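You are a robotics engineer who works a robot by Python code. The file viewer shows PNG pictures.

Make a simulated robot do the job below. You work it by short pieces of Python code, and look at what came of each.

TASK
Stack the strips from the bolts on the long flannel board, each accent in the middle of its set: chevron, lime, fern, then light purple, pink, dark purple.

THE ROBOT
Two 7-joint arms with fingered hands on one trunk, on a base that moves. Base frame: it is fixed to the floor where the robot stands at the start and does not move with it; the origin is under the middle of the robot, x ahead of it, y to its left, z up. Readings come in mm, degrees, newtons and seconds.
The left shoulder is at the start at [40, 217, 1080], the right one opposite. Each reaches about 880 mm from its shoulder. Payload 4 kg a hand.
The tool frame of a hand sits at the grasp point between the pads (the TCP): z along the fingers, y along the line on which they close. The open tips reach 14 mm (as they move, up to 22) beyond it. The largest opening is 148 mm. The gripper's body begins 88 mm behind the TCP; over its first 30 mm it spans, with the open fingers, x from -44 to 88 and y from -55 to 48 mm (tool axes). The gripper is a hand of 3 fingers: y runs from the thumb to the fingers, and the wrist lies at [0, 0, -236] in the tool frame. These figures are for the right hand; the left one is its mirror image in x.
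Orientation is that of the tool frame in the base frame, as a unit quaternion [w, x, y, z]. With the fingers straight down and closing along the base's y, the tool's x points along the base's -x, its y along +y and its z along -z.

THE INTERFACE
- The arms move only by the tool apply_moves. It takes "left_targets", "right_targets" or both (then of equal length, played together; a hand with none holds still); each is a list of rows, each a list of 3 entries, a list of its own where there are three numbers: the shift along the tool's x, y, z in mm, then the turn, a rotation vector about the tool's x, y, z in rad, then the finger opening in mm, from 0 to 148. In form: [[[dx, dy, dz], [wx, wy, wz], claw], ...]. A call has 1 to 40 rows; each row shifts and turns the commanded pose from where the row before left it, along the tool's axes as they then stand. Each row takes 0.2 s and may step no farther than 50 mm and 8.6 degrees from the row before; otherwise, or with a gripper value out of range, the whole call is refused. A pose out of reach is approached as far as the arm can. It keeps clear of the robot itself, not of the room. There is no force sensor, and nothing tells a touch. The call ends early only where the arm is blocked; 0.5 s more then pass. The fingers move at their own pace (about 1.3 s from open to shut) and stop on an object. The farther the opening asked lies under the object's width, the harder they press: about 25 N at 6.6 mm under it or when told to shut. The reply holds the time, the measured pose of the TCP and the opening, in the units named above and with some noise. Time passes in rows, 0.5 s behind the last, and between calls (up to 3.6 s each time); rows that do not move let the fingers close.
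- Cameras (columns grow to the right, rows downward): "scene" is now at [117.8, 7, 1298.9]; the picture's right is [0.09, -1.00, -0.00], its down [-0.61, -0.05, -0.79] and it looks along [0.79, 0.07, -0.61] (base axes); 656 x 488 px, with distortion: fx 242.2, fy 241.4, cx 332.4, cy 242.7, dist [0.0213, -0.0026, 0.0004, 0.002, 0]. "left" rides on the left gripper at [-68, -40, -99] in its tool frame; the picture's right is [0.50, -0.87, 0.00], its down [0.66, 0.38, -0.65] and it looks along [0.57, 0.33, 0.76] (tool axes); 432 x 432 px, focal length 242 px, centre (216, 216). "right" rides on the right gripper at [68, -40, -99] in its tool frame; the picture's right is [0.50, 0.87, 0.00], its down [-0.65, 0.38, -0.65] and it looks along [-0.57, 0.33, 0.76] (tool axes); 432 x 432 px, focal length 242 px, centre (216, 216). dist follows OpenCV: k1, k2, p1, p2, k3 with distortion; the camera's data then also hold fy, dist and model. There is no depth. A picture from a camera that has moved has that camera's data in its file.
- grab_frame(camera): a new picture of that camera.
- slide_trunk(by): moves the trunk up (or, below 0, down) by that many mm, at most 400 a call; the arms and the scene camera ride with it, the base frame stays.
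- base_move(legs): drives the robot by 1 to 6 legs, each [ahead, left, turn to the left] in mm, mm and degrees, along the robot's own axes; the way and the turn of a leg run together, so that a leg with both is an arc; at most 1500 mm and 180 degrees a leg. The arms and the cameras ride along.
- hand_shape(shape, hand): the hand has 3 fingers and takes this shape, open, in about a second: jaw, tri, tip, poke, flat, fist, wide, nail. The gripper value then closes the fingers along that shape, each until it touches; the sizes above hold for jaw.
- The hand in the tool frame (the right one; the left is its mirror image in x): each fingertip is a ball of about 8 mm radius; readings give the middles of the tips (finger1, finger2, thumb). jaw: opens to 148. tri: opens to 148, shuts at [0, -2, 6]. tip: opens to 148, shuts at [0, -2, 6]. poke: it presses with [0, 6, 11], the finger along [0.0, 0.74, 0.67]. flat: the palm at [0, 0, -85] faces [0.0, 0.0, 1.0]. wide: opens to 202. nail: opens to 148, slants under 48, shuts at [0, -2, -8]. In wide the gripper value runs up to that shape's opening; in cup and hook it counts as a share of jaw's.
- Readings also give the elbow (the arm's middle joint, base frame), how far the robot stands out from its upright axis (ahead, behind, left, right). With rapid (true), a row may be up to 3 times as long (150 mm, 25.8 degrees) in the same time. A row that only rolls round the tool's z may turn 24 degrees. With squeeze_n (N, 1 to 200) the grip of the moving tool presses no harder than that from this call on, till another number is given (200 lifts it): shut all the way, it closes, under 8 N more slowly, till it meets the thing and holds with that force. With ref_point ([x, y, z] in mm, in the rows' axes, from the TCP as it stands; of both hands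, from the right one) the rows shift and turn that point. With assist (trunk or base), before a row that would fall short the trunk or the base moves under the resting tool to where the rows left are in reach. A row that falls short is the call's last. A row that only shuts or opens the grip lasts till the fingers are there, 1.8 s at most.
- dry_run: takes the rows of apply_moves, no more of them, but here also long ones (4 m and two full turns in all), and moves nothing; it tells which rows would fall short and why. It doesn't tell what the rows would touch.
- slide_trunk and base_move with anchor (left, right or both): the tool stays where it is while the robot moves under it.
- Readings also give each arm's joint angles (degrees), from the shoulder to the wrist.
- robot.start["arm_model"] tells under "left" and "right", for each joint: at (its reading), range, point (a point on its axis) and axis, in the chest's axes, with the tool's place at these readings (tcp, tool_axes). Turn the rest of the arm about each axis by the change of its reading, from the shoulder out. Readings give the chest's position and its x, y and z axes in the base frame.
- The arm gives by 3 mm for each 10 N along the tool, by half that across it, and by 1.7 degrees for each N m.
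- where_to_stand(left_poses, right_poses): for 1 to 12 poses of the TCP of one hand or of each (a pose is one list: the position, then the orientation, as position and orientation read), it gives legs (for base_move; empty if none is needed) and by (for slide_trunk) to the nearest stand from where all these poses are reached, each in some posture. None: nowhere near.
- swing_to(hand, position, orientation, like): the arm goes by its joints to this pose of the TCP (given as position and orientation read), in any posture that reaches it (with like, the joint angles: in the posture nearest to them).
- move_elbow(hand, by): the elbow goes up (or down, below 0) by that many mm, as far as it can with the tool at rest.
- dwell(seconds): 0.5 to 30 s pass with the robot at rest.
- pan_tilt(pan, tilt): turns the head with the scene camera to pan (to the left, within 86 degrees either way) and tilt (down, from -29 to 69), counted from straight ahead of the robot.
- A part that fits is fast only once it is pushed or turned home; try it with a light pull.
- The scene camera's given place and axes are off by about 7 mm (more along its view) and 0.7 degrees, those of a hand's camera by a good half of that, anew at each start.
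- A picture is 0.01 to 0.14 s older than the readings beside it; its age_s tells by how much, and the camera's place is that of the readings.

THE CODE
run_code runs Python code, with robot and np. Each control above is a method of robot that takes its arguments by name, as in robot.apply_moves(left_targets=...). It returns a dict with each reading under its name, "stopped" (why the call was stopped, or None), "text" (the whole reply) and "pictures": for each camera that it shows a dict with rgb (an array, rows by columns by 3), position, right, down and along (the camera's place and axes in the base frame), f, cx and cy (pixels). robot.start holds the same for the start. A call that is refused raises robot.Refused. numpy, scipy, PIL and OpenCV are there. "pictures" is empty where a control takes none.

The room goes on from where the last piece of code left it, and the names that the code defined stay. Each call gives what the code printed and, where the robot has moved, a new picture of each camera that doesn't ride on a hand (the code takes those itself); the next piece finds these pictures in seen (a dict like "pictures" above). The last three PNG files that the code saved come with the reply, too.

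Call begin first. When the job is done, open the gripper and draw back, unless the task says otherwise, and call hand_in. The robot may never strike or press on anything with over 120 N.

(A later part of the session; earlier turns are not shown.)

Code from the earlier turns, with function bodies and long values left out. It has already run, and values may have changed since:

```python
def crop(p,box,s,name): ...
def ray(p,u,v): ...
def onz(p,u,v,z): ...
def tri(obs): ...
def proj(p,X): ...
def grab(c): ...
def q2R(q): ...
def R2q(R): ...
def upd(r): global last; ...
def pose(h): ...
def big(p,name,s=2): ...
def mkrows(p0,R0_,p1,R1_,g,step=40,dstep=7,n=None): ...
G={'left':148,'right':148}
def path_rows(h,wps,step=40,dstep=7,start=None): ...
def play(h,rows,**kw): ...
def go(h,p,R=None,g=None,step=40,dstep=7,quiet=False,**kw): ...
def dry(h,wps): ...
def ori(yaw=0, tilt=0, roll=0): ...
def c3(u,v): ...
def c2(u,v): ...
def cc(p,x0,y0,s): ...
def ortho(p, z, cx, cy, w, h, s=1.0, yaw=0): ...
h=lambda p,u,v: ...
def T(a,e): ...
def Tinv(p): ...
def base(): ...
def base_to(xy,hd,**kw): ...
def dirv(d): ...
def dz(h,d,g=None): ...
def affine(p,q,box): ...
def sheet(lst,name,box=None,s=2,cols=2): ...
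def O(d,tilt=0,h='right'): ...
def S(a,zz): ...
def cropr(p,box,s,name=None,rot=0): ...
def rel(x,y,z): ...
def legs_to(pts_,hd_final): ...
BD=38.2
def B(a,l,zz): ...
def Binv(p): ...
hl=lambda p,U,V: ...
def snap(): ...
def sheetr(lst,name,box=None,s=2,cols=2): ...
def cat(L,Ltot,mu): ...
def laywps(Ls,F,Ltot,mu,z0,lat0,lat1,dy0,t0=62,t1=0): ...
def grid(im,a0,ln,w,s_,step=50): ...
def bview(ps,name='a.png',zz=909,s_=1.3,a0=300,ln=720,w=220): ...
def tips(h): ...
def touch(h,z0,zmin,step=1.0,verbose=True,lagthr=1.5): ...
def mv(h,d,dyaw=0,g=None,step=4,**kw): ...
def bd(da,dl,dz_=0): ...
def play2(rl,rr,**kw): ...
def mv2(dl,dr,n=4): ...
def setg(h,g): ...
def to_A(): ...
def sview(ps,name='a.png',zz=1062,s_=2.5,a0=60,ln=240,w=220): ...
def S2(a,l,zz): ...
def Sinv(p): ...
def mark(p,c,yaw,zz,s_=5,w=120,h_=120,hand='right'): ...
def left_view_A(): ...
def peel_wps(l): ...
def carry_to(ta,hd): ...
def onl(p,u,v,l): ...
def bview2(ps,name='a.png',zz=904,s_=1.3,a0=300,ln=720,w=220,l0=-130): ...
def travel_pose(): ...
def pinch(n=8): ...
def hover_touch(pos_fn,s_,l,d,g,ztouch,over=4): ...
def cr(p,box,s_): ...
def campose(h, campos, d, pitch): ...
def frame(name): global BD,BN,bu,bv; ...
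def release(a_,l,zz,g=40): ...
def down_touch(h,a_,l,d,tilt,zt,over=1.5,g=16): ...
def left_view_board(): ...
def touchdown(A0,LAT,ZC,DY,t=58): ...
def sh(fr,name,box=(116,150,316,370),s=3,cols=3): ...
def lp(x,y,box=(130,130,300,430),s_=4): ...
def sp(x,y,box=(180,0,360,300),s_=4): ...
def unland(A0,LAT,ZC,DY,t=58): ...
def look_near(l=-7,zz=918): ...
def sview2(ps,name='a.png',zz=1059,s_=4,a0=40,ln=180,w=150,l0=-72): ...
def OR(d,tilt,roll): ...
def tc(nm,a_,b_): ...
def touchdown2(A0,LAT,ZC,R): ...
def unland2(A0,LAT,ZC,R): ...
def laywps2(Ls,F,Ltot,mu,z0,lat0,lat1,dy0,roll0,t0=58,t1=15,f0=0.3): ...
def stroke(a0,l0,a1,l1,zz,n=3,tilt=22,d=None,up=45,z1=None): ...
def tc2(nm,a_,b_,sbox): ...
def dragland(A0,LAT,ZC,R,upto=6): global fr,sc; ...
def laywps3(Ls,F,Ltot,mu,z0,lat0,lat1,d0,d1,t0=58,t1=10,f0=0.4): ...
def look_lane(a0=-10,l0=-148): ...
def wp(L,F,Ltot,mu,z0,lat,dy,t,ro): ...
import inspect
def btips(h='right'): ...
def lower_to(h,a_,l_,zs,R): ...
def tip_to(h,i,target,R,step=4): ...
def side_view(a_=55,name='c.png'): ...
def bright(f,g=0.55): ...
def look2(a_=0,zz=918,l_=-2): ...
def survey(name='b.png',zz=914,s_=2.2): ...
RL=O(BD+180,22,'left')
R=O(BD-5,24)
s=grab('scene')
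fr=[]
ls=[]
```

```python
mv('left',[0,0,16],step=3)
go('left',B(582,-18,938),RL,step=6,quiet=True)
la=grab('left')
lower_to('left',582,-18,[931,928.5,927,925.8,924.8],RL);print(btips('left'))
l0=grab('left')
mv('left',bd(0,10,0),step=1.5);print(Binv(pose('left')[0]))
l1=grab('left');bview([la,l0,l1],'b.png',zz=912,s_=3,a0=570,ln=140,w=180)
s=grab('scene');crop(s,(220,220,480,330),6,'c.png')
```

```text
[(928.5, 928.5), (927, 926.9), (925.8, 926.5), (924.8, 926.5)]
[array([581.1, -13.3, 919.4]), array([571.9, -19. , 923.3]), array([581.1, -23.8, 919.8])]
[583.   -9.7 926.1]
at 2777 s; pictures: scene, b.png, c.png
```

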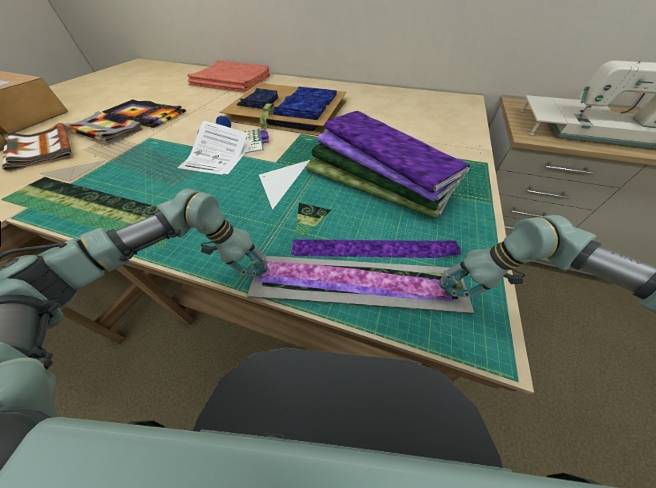

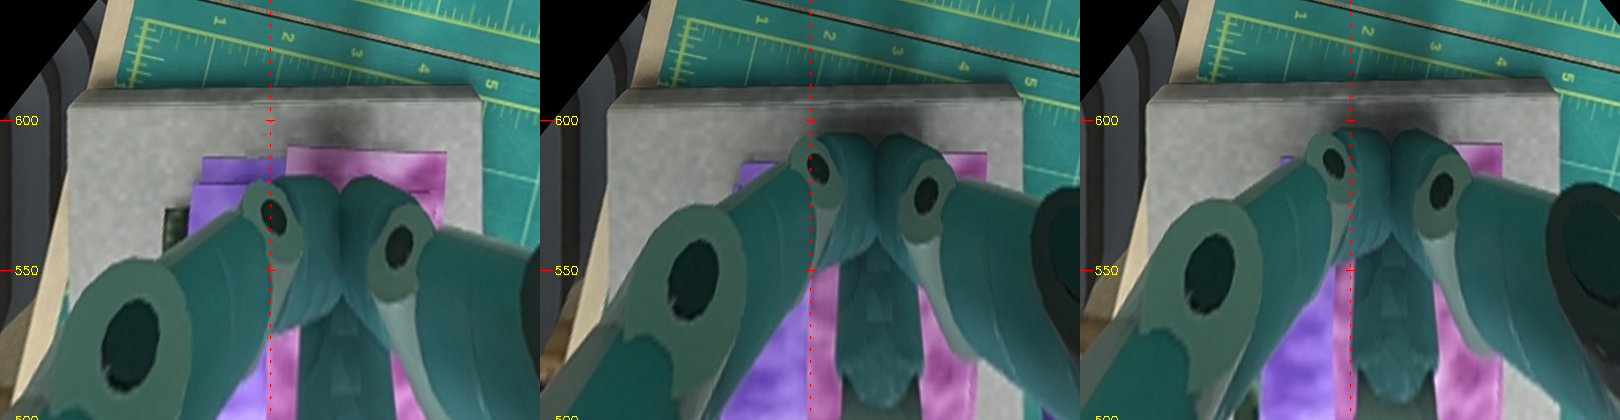

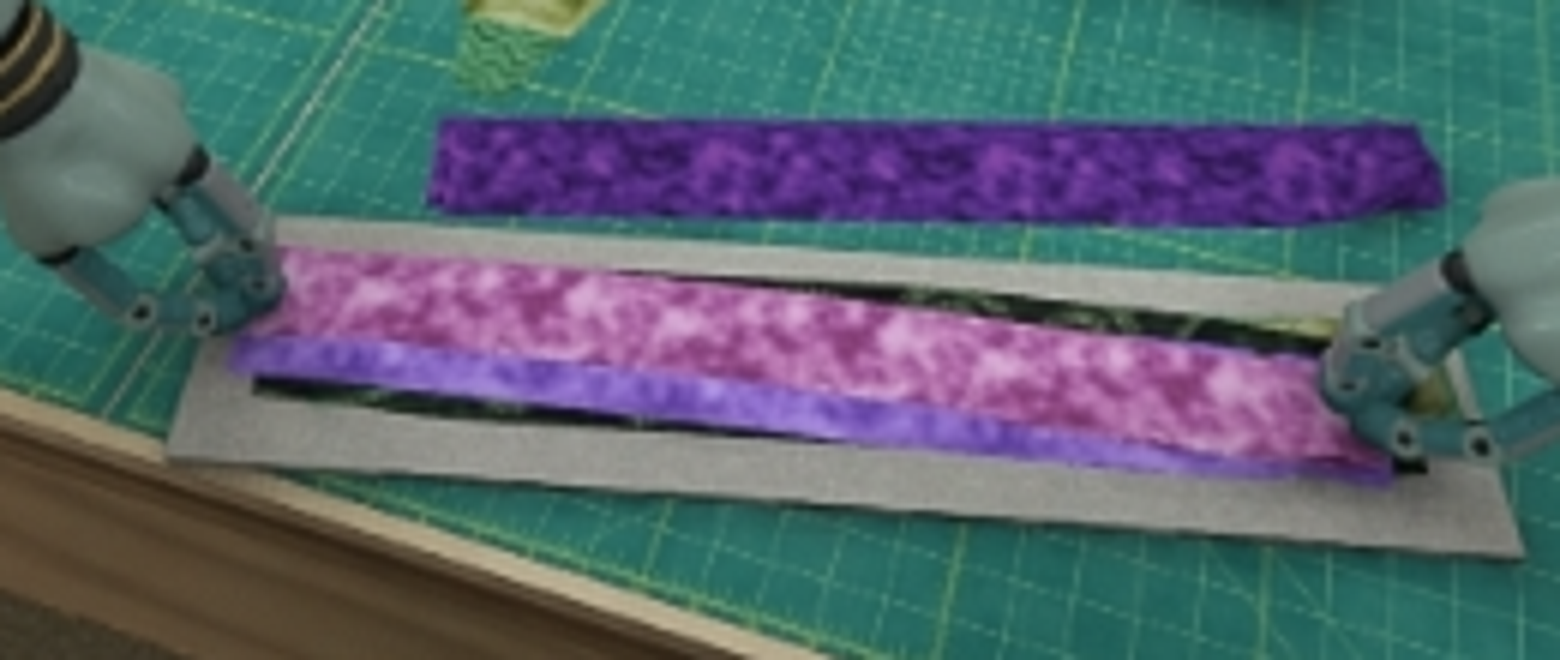

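```python
mv('left',bd(1,17,0),step=1.5);print(Binv(pose('left')[0]))
l1=grab('left')
mv('left',[0,0,40],step=4)
go('left',B(600,5,1030),O(BD+180,10,'left'),quiet=True)
play('left',[[[0,0,0],[0,0,0],148]],squeeze_n=200)
ps=[]
for a_ in [560,380]:
    go('left',B(a_,0,1030),O(BD+180,-12,'left'),quiet=True);ps.append(grab('left'))
go('left',B(560,10,1040),O(BD+180,10,'left'),quiet=True)
bview([bright(p,.75) for p in ps],'b.png',zz=914,s_=2.4,a0=350,ln=600,w=200)
s=grab('scene');crop(s,(220,220,480,330),6,'c.png')
```

```text
[583.9   9.7 926.3]
at 2789 s; pictures: scene, b.png, c.png
```

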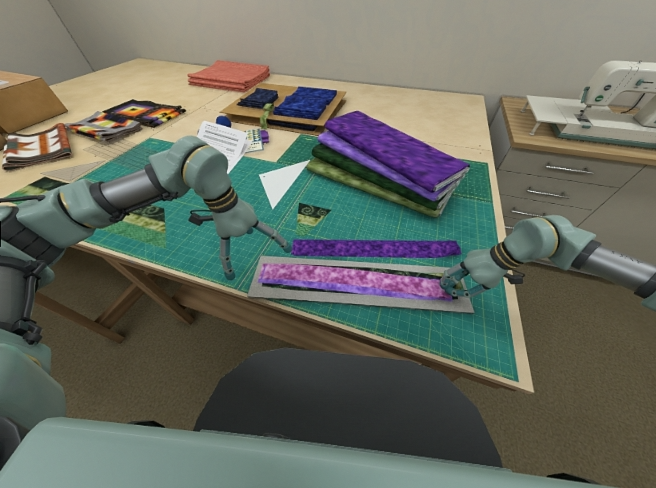

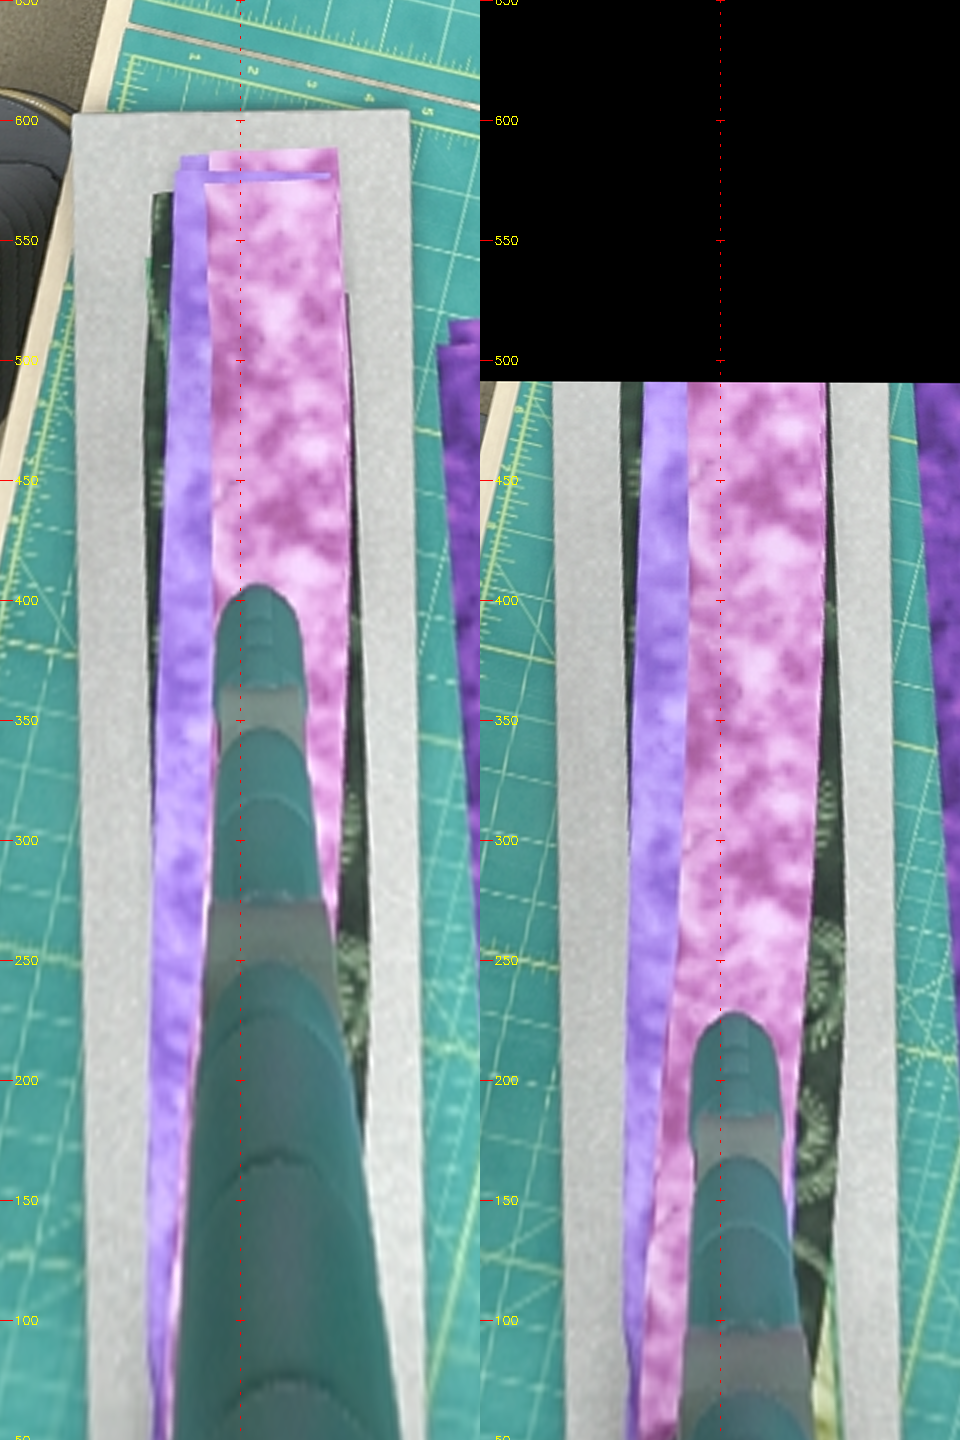

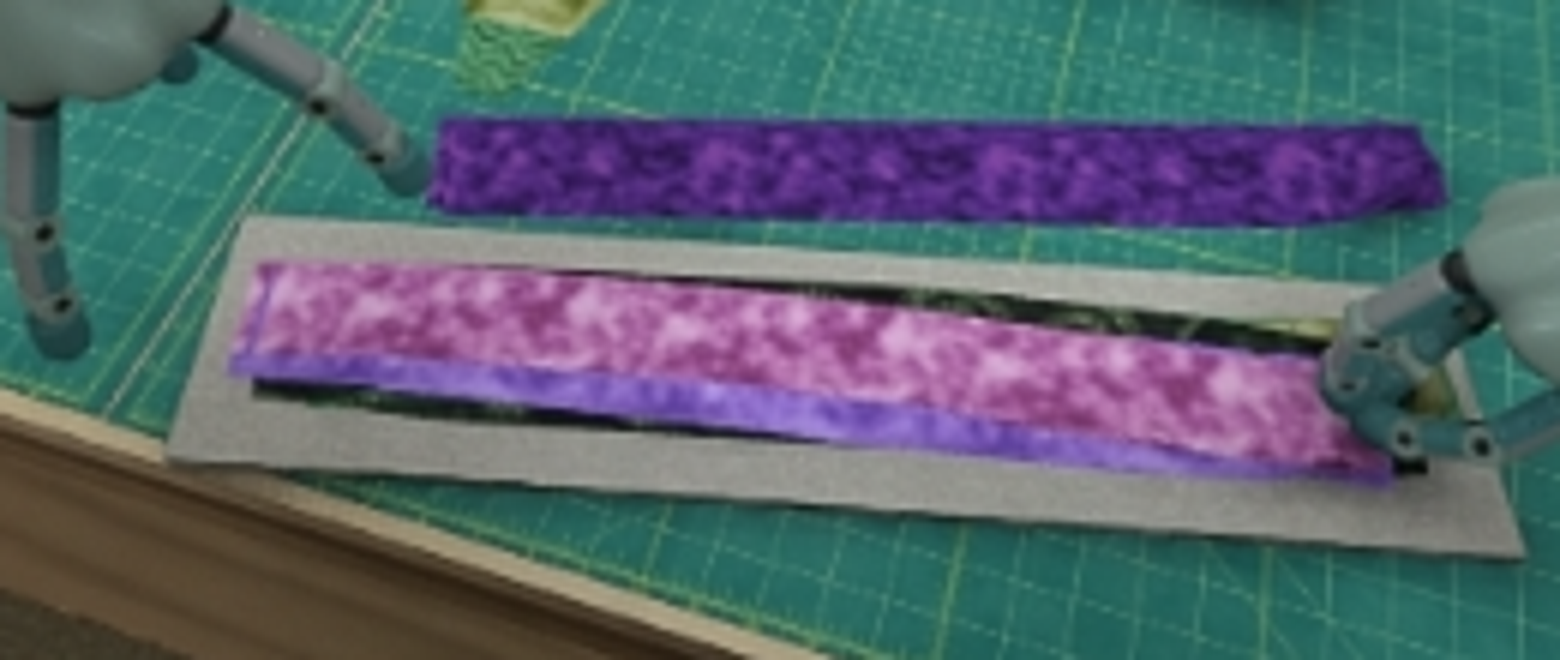

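```python
go('left',B(582,-20,1000),RL,quiet=True)
play('left',[[[0,0,0],[0,0,0],0]],squeeze_n=15)
go('left',B(581,-22,938),RL,step=8,quiet=True)
lower_to('left',581,-22,[931,928.5,927,925.8,924.6],RL);print(btips('left'))
ss=[]
for k in range(3):
    mv('left',bd(1,11,0),step=1.5);print(Binv(pose('left')[0]));ss.append(grab('scene'))
sheet([p['rgb'] for p in ss],'c.png',box=(220,245,480,320),s=6,cols=1)
l1=grab('left');bview([l1],'b.png',zz=912,s_=3,a0=520,ln=240,w=180)
```

```text
[(928.5, 928.6), (927, 926.6), (925.8, 926.6), (924.6, 926.4)]
[array([582.9, -16. , 920.6]), array([574.9, -21.9, 923.2]), array([583. , -27.4, 919.8])]
[583.5 -12.7 924.9]
[585.6  -1.6 926.2]
[586.7   9.9 926.6]
at 2807 s; pictures: scene, c.png, b.png
```

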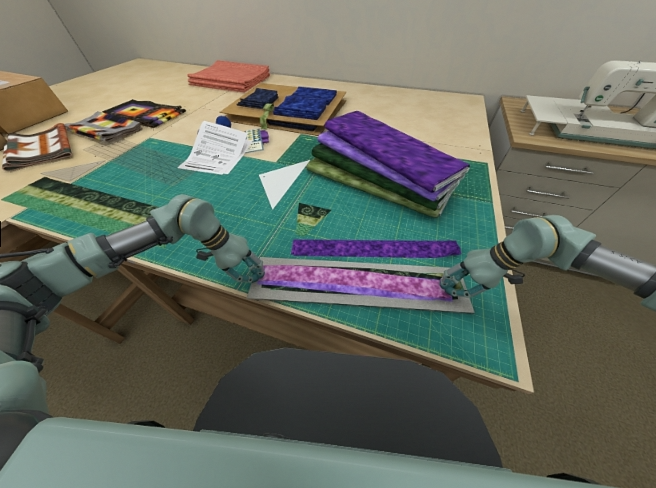

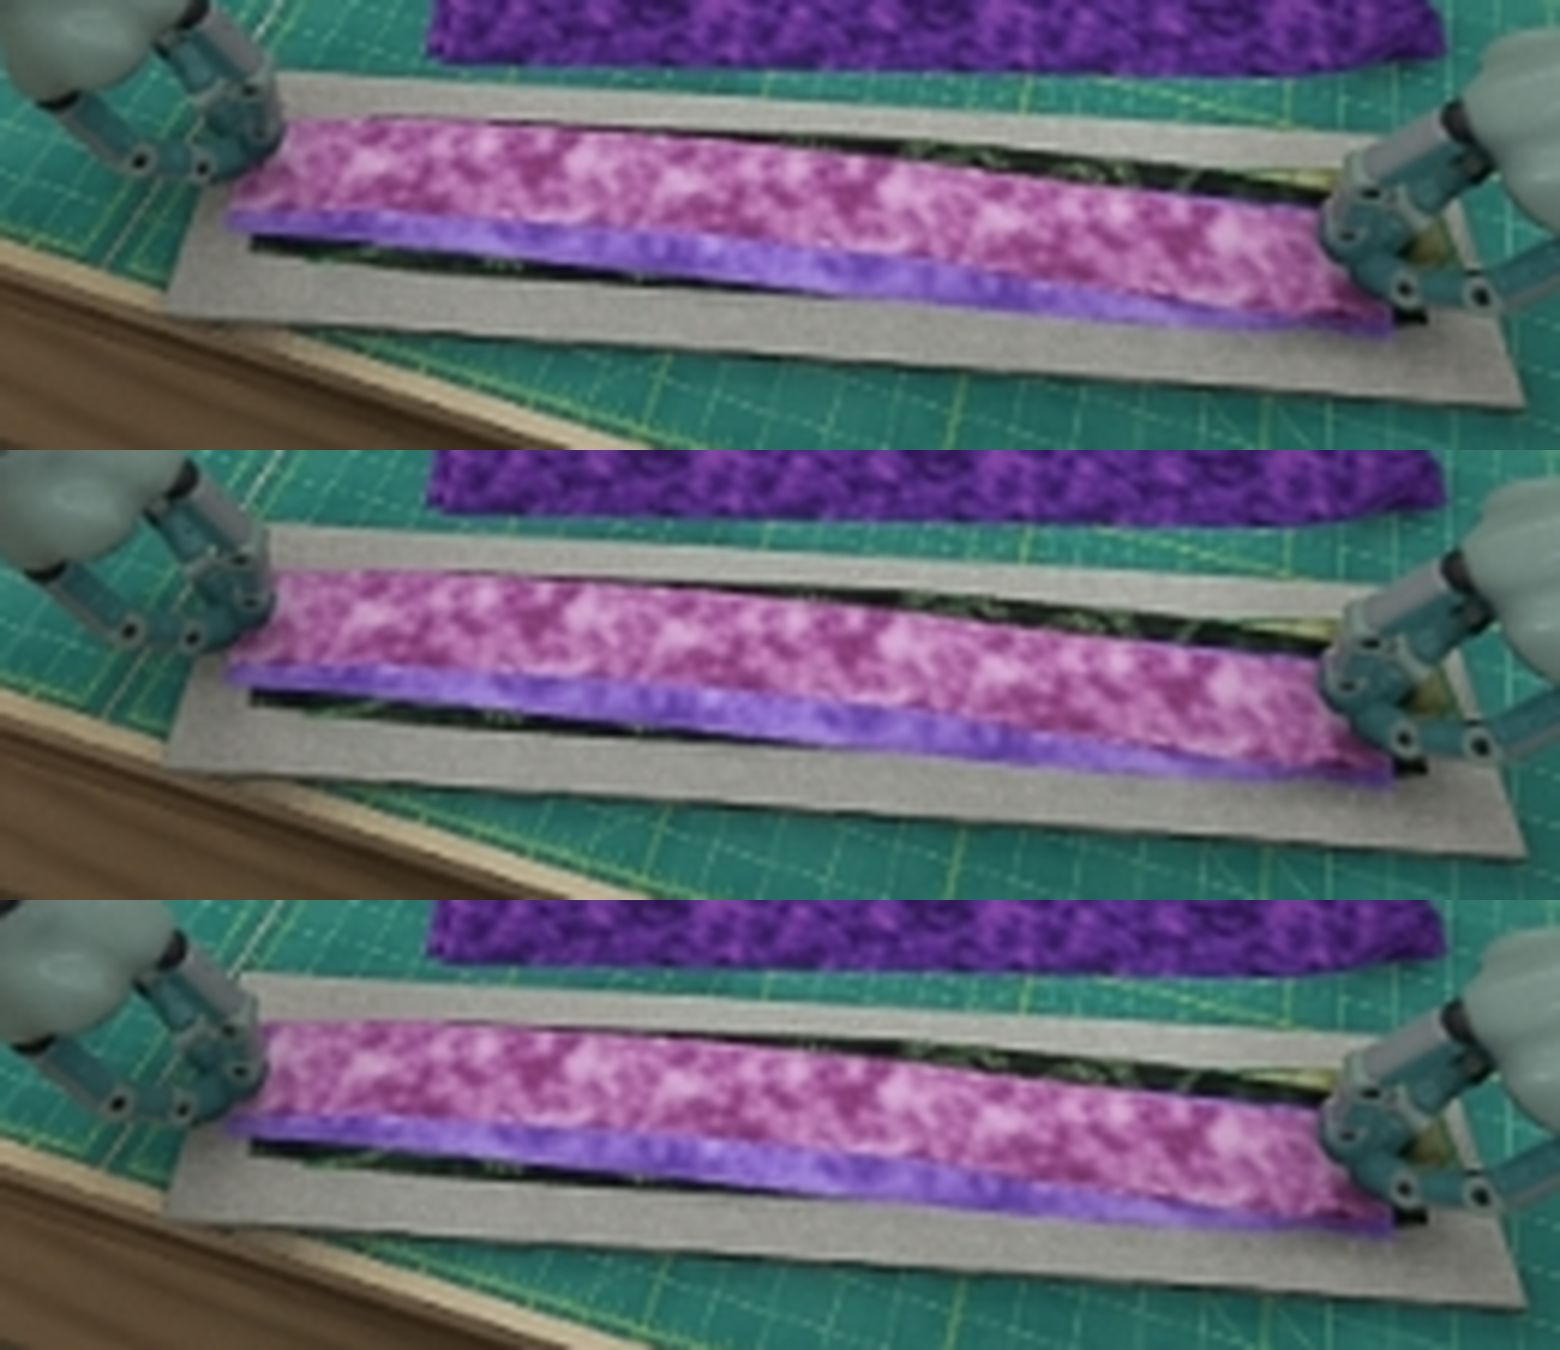

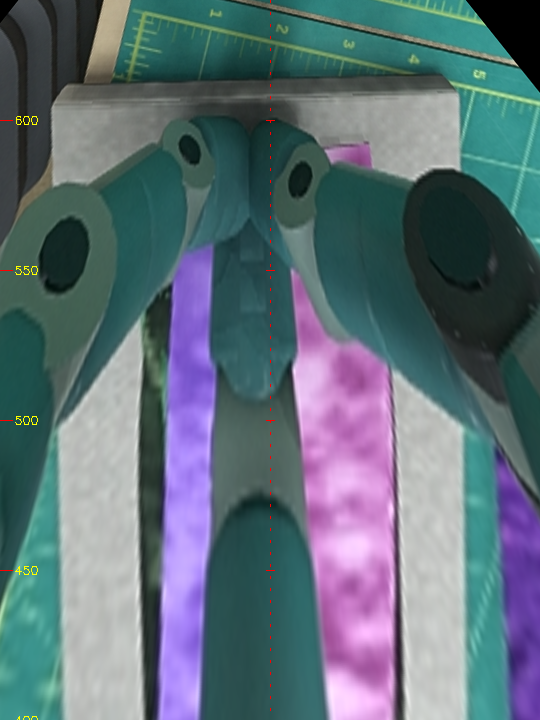

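```python
mv('left',[0,0,16],step=3)
go('left',B(540,0,942),RL,step=6,quiet=True)
lower_to('left',540,0,[935,932,930.5,929.3,928.3],RL);print(btips('left'))
ss=[grab('scene')];ls=[grab('left')]
mv('left',bd(12,2,-0.3),step=1.5);print(Binv(pose('left')[0]));ss.append(grab('scene'));ls.append(grab('left'))
dz('left',-1)
mv('right',bd(-4,0,0),step=1);print(Binv(pose('right')[0]));ss.append(grab('scene'));ls.append(grab('left'))
sheet([p['rgb'] for p in ss],'c.png',box=(220,245,480,320),s=6,cols=1)
bview(ls,'b.png',zz=912,s_=3,a0=520,ln=240,w=180)
```

```text
[(932, 933.5), (930.5, 932.0), (929.3, 929.6), (928.3, 929.5)]
[array([539.3,   6.4, 923.7]), array([529. ,   0.8, 925.7]), array([540.1,  -5.6, 922.2])]
[551.8   2.1 929.2]
[ 49.9   6.9 930.3]
at 2819 s; pictures: scene, c.png, b.png
```

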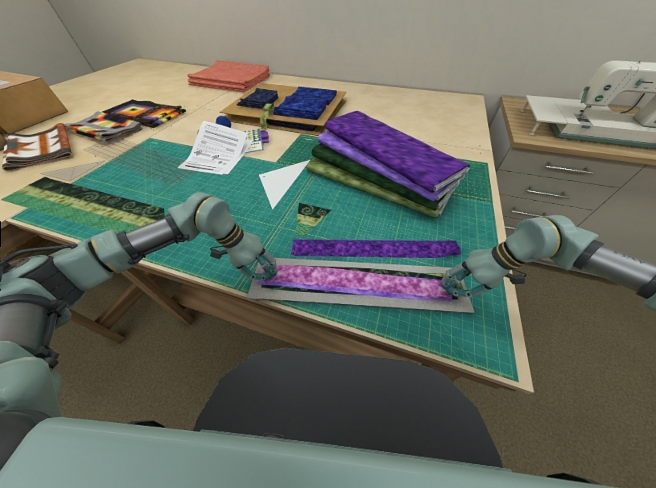

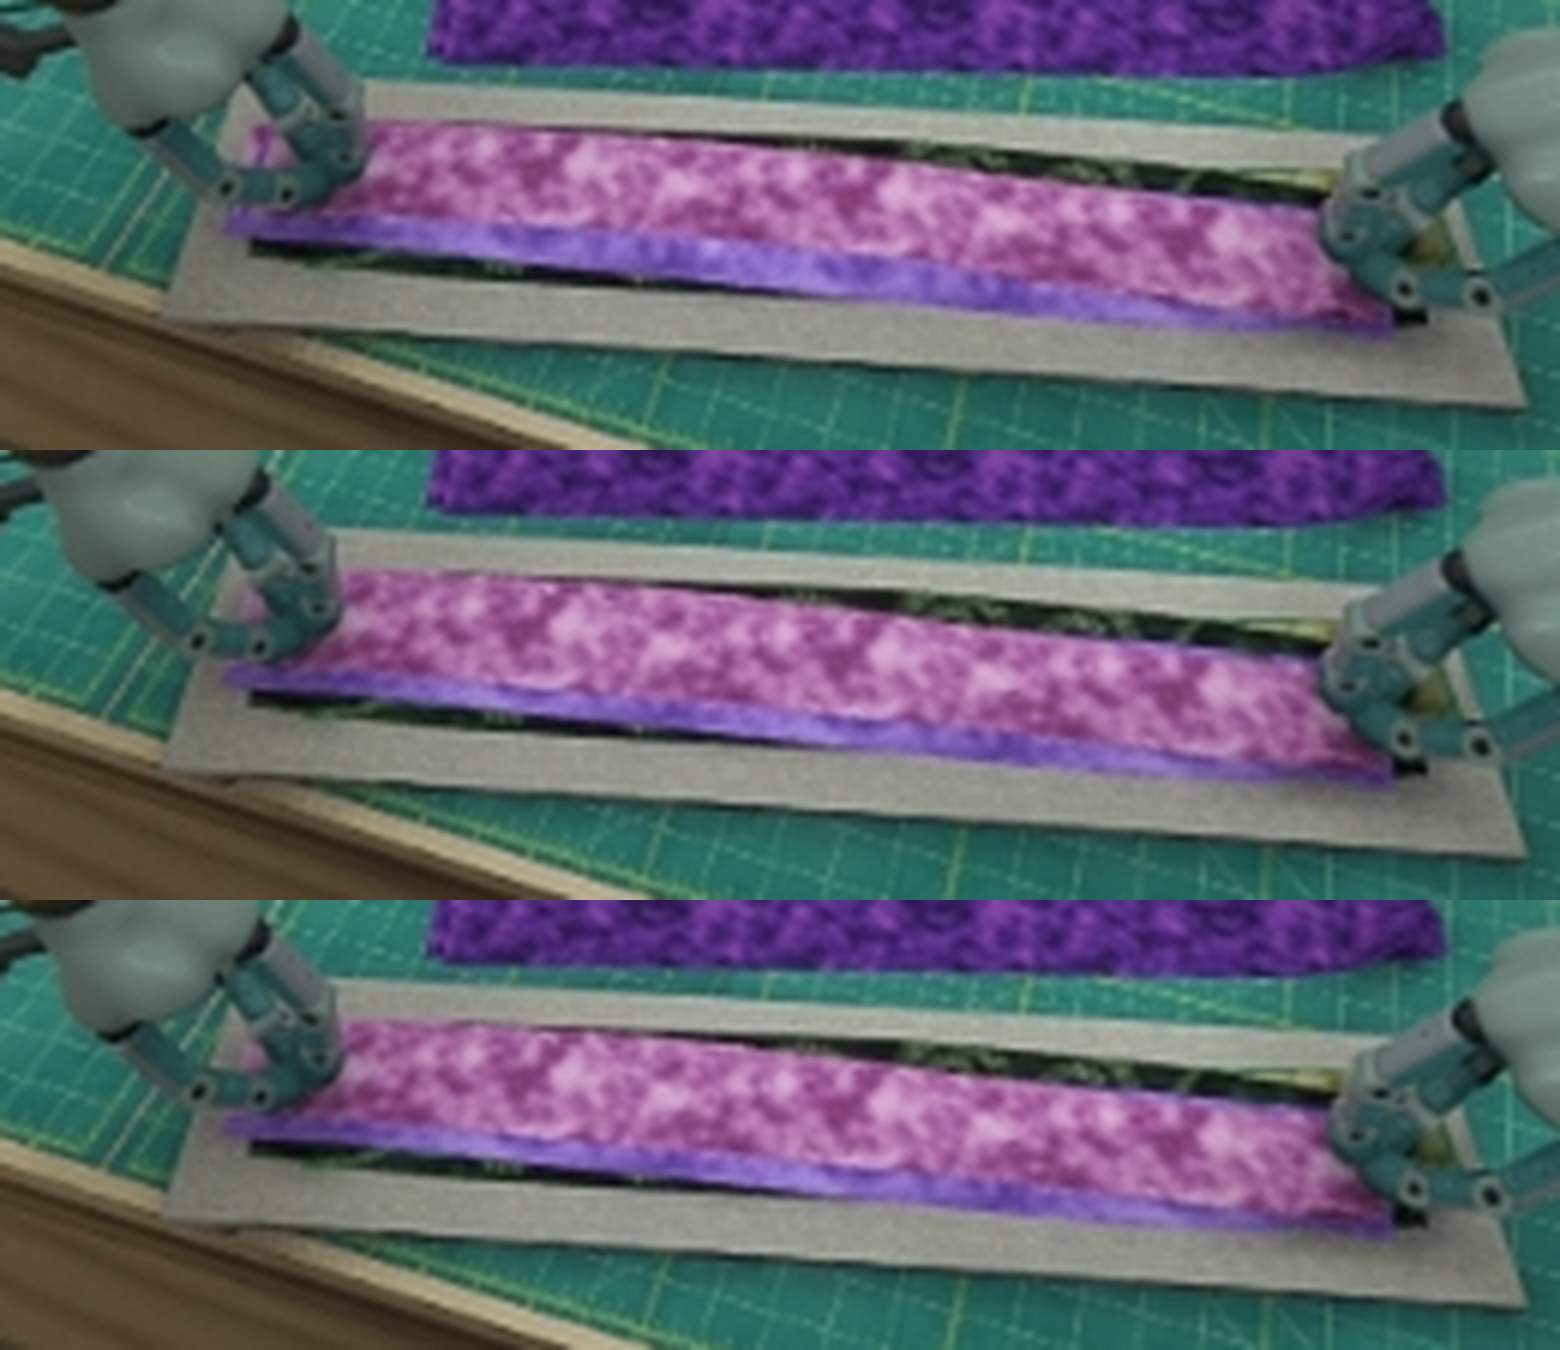

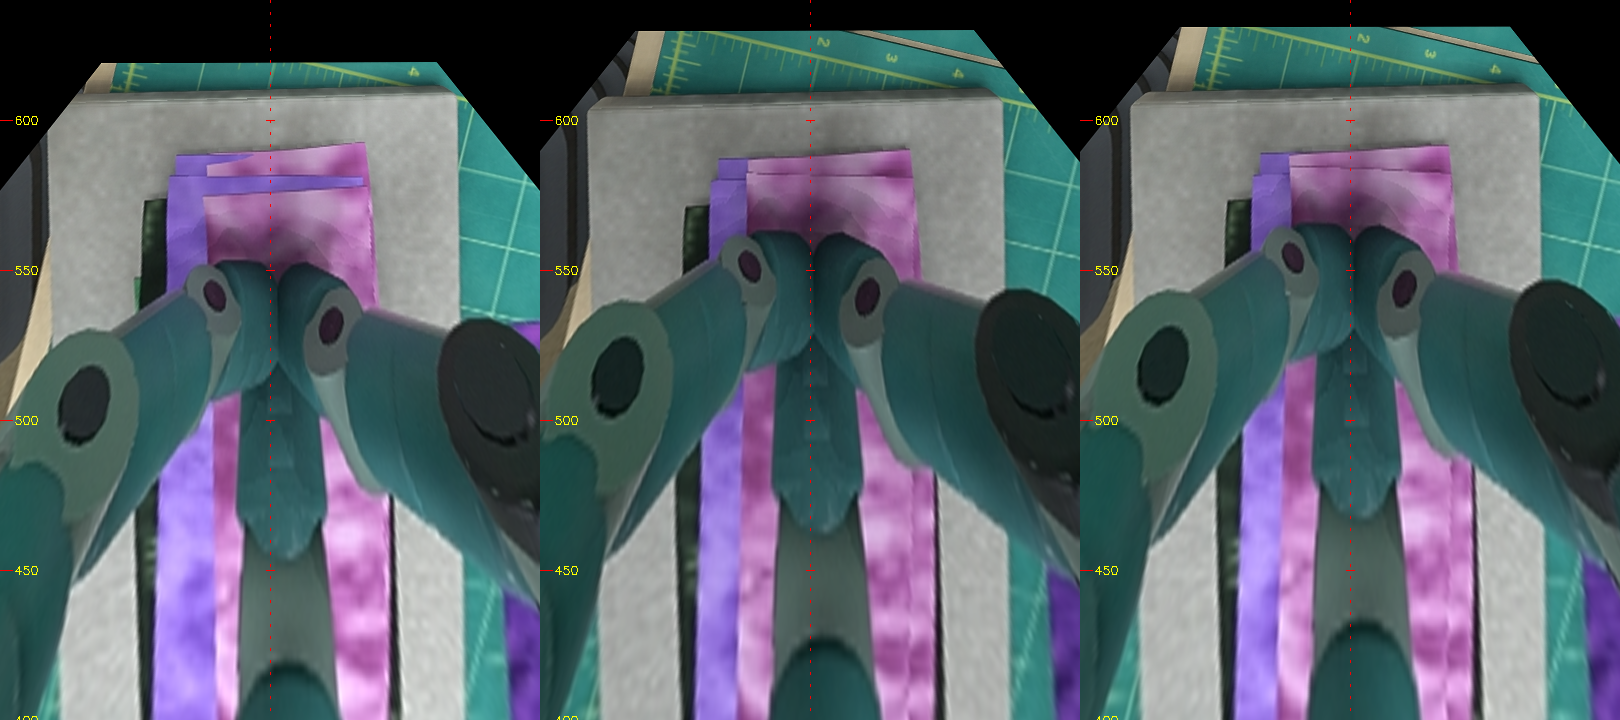

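```python
mv('left',[0,0,50],step=4)
mv('right',bd(2,0,32),step=3)
a,b=look2(-10)
c=side_view()
```

```text
at 2835 s; pictures: scene, a.png, b.png, c.png
```

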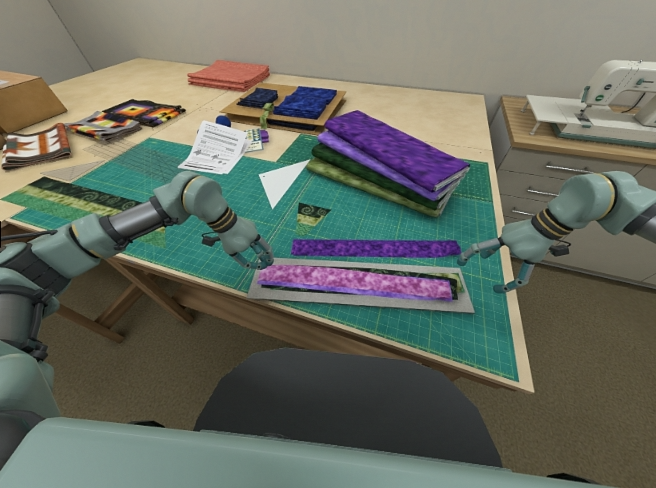

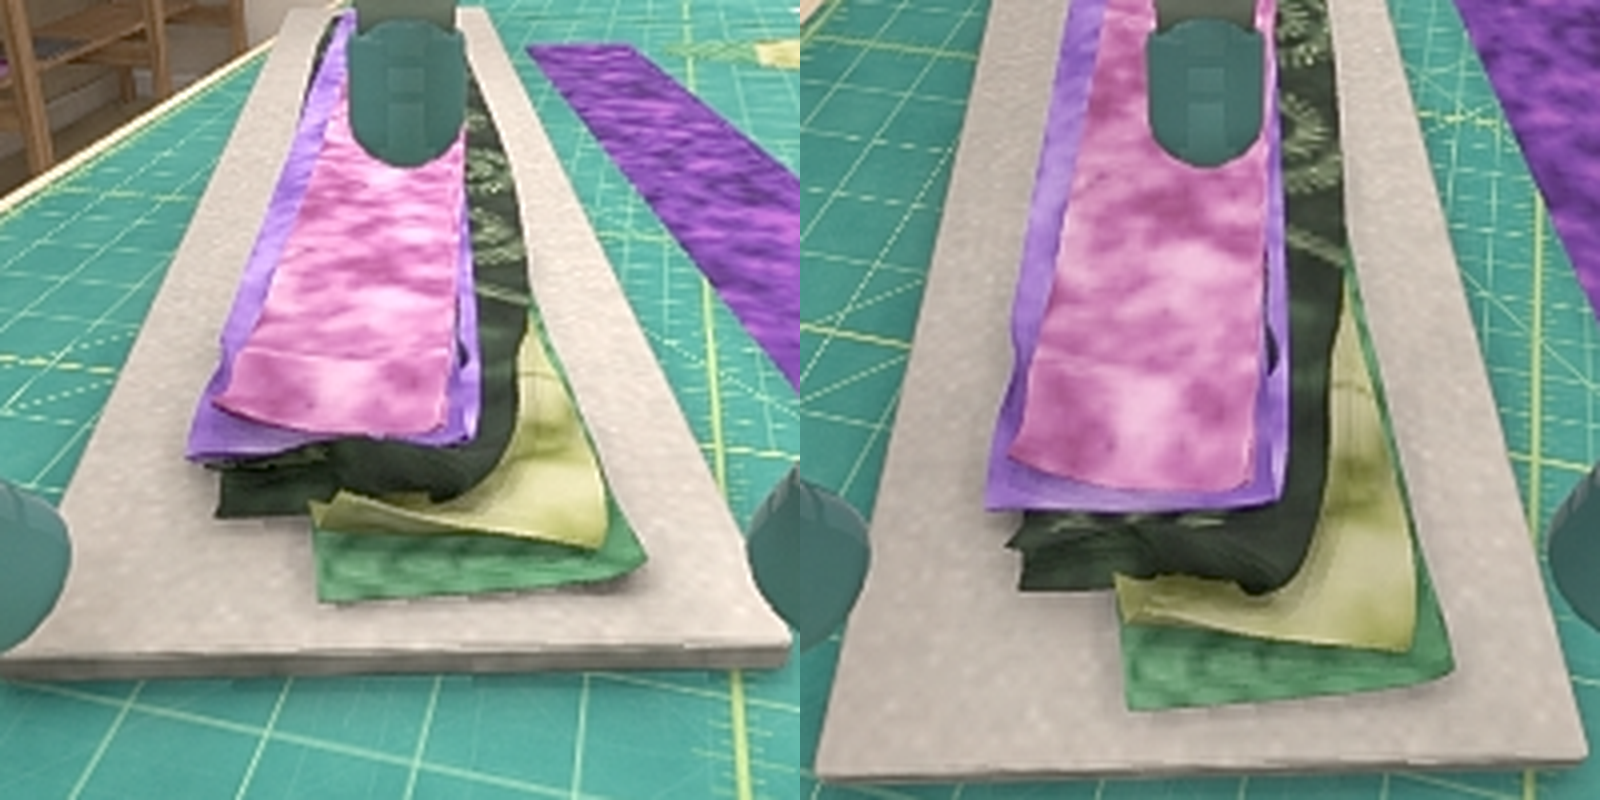

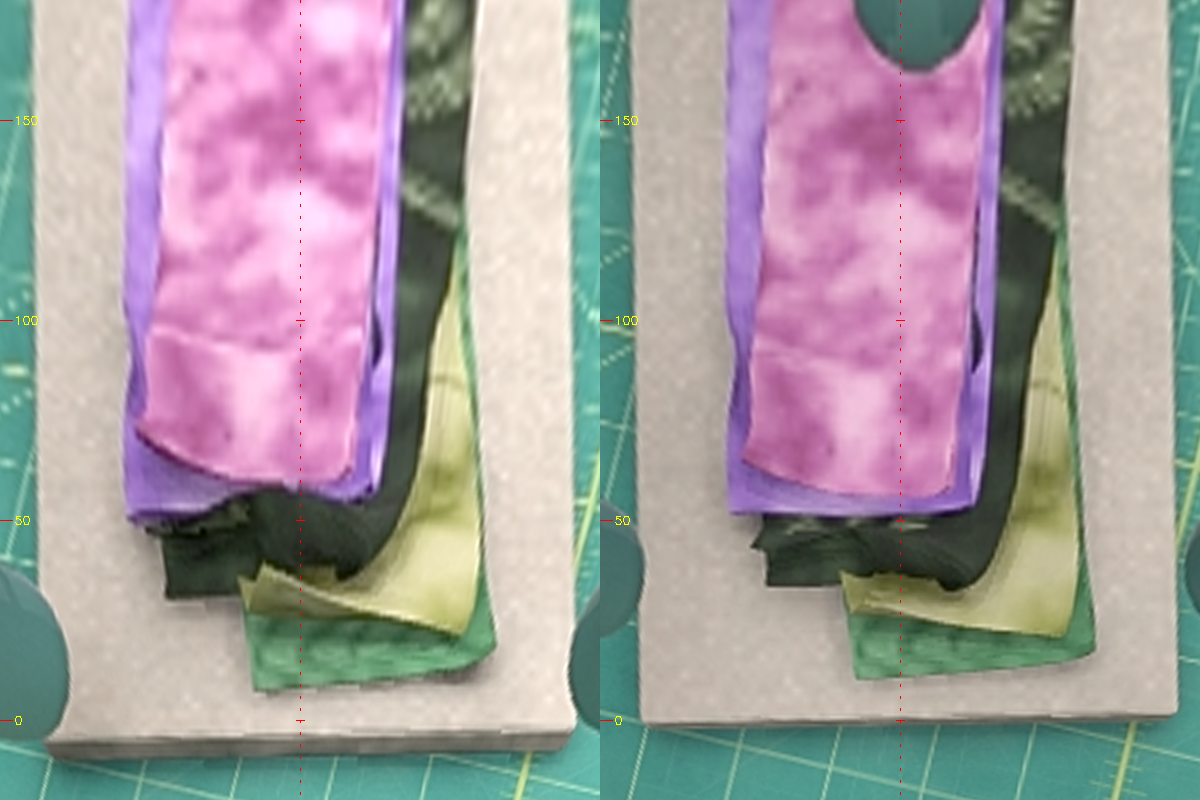

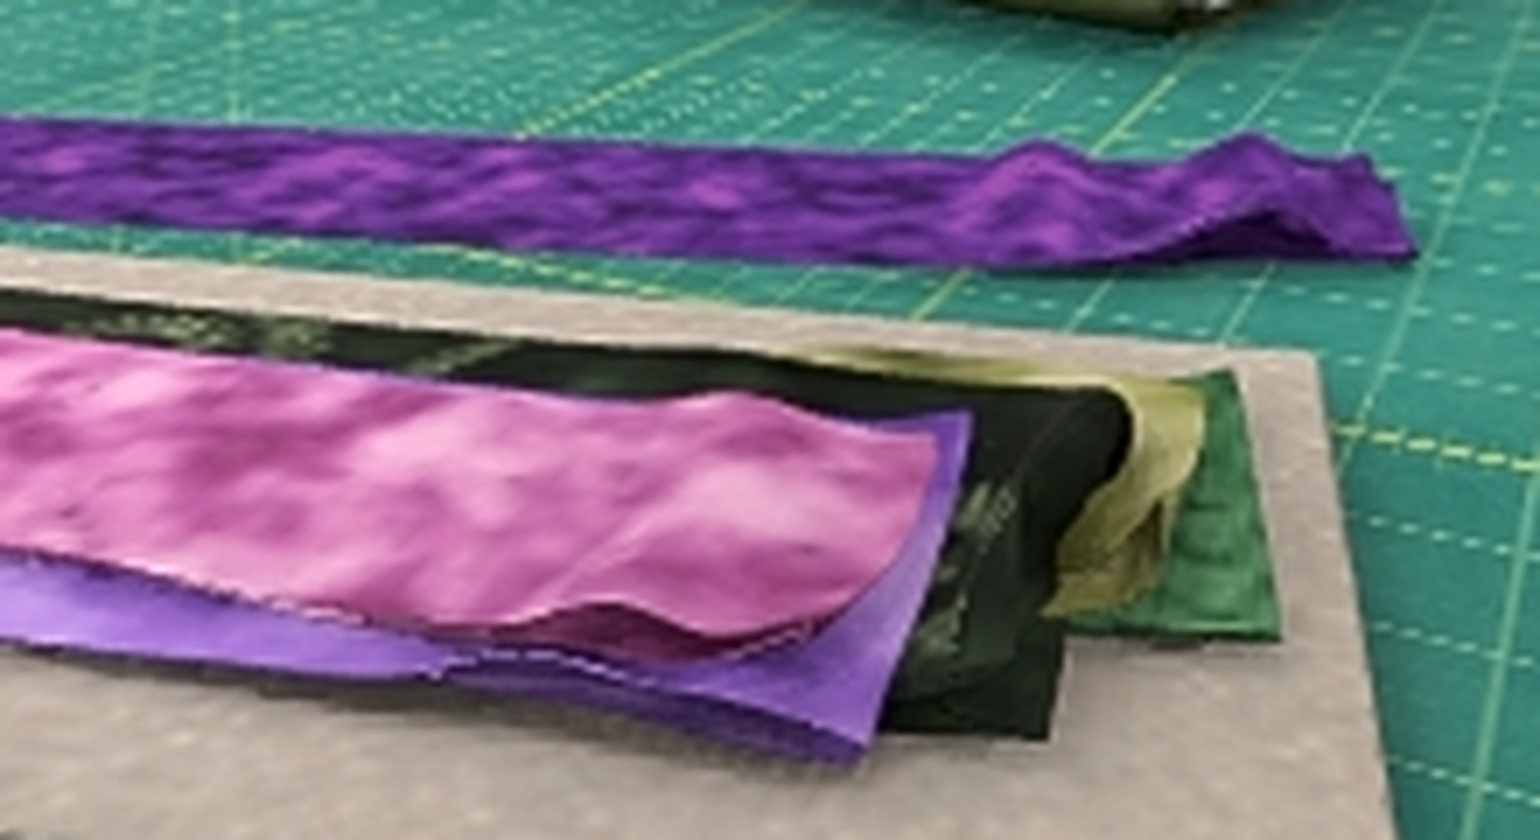

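```python
go('left',B(640,20,1060),O(BD+185,12,'left'),quiet=True)
play('left',[[[0,0,0],[0,0,0],148]],squeeze_n=200)
go('left',B(780,40,1090),O(BD+187,10,'left'),quiet=True)
upd(robot.hand_shape(shape='wide',hand='left'));G['left']=202
play('right',[[[0,0,0],[0,0,0],70]],squeeze_n=200)
a,b=look_lane(-10,-150)
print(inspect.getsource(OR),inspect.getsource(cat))
```

```text
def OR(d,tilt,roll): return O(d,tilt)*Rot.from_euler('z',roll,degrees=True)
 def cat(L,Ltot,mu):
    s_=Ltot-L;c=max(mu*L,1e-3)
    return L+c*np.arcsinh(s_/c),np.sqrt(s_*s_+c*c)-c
at 2847 s; pictures: scene, a.png, b.png
```

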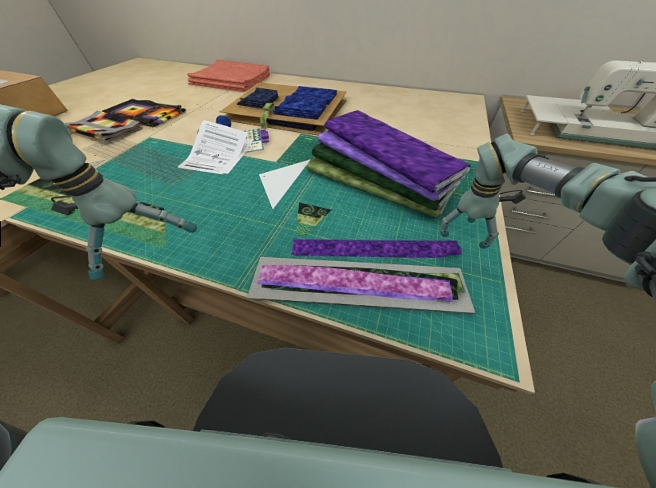

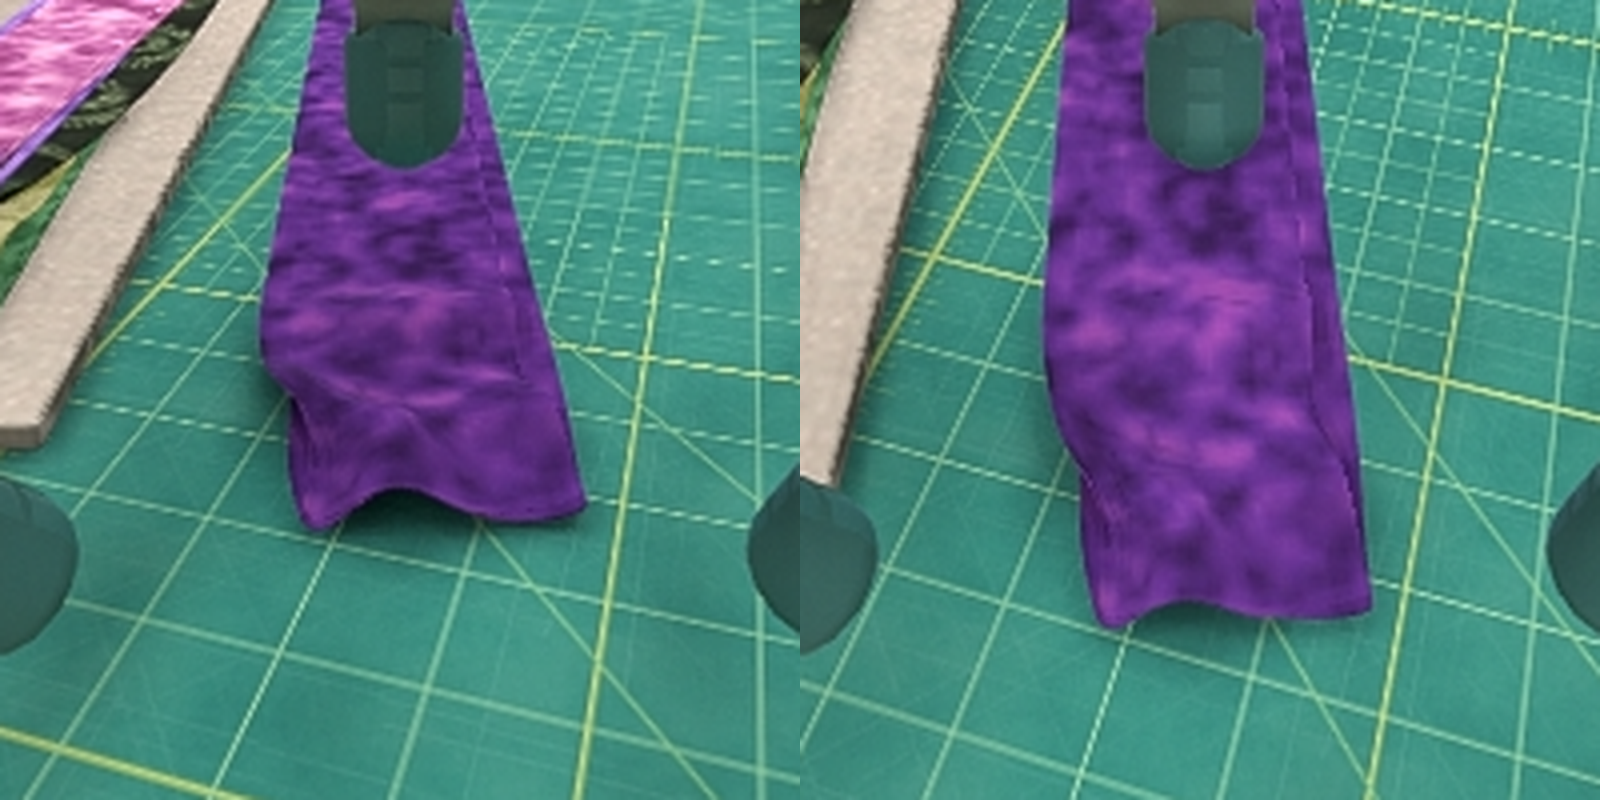

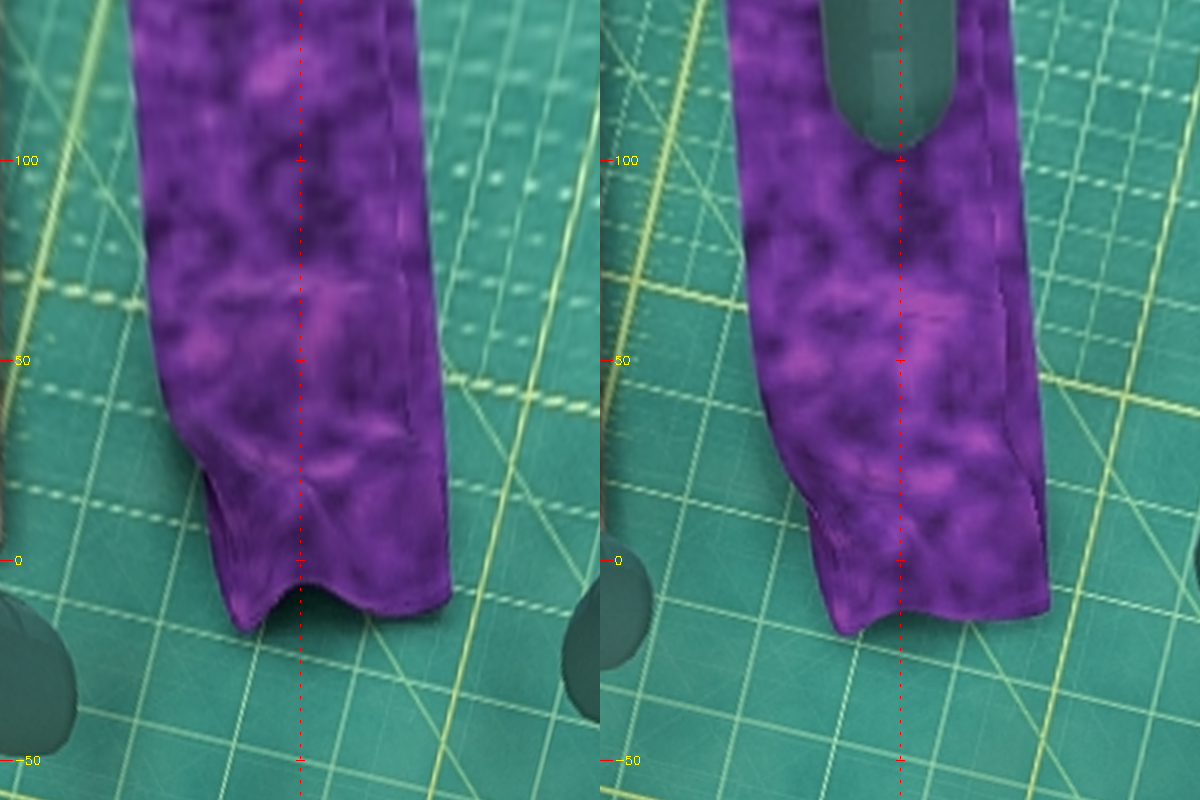

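```python
R=O(BD+5,0)
go('right',B(1,-150,965),R,g=38,step=15,quiet=True);setg('right',38)
go('right',B(1,-150,935),R,step=5,quiet=True);f1=grab('right')
go('right',B(1,-150,924),R,step=2,quiet=True);f2=grab('right')
print(Binv(pose('right')[0]),btips())
sh([bright(f1,.75),bright(f2,.75)],'a.png',box=(116,150,316,330),s=4,cols=2)
```

```text
[   0.7 -149.3  923.2] [array([ -15. , -127.7,  917.3]), array([  28.3, -146.1,  916.9]), array([ -10.7, -174.2,  917.2])]
at 2852 s; pictures: scene, a.png
```

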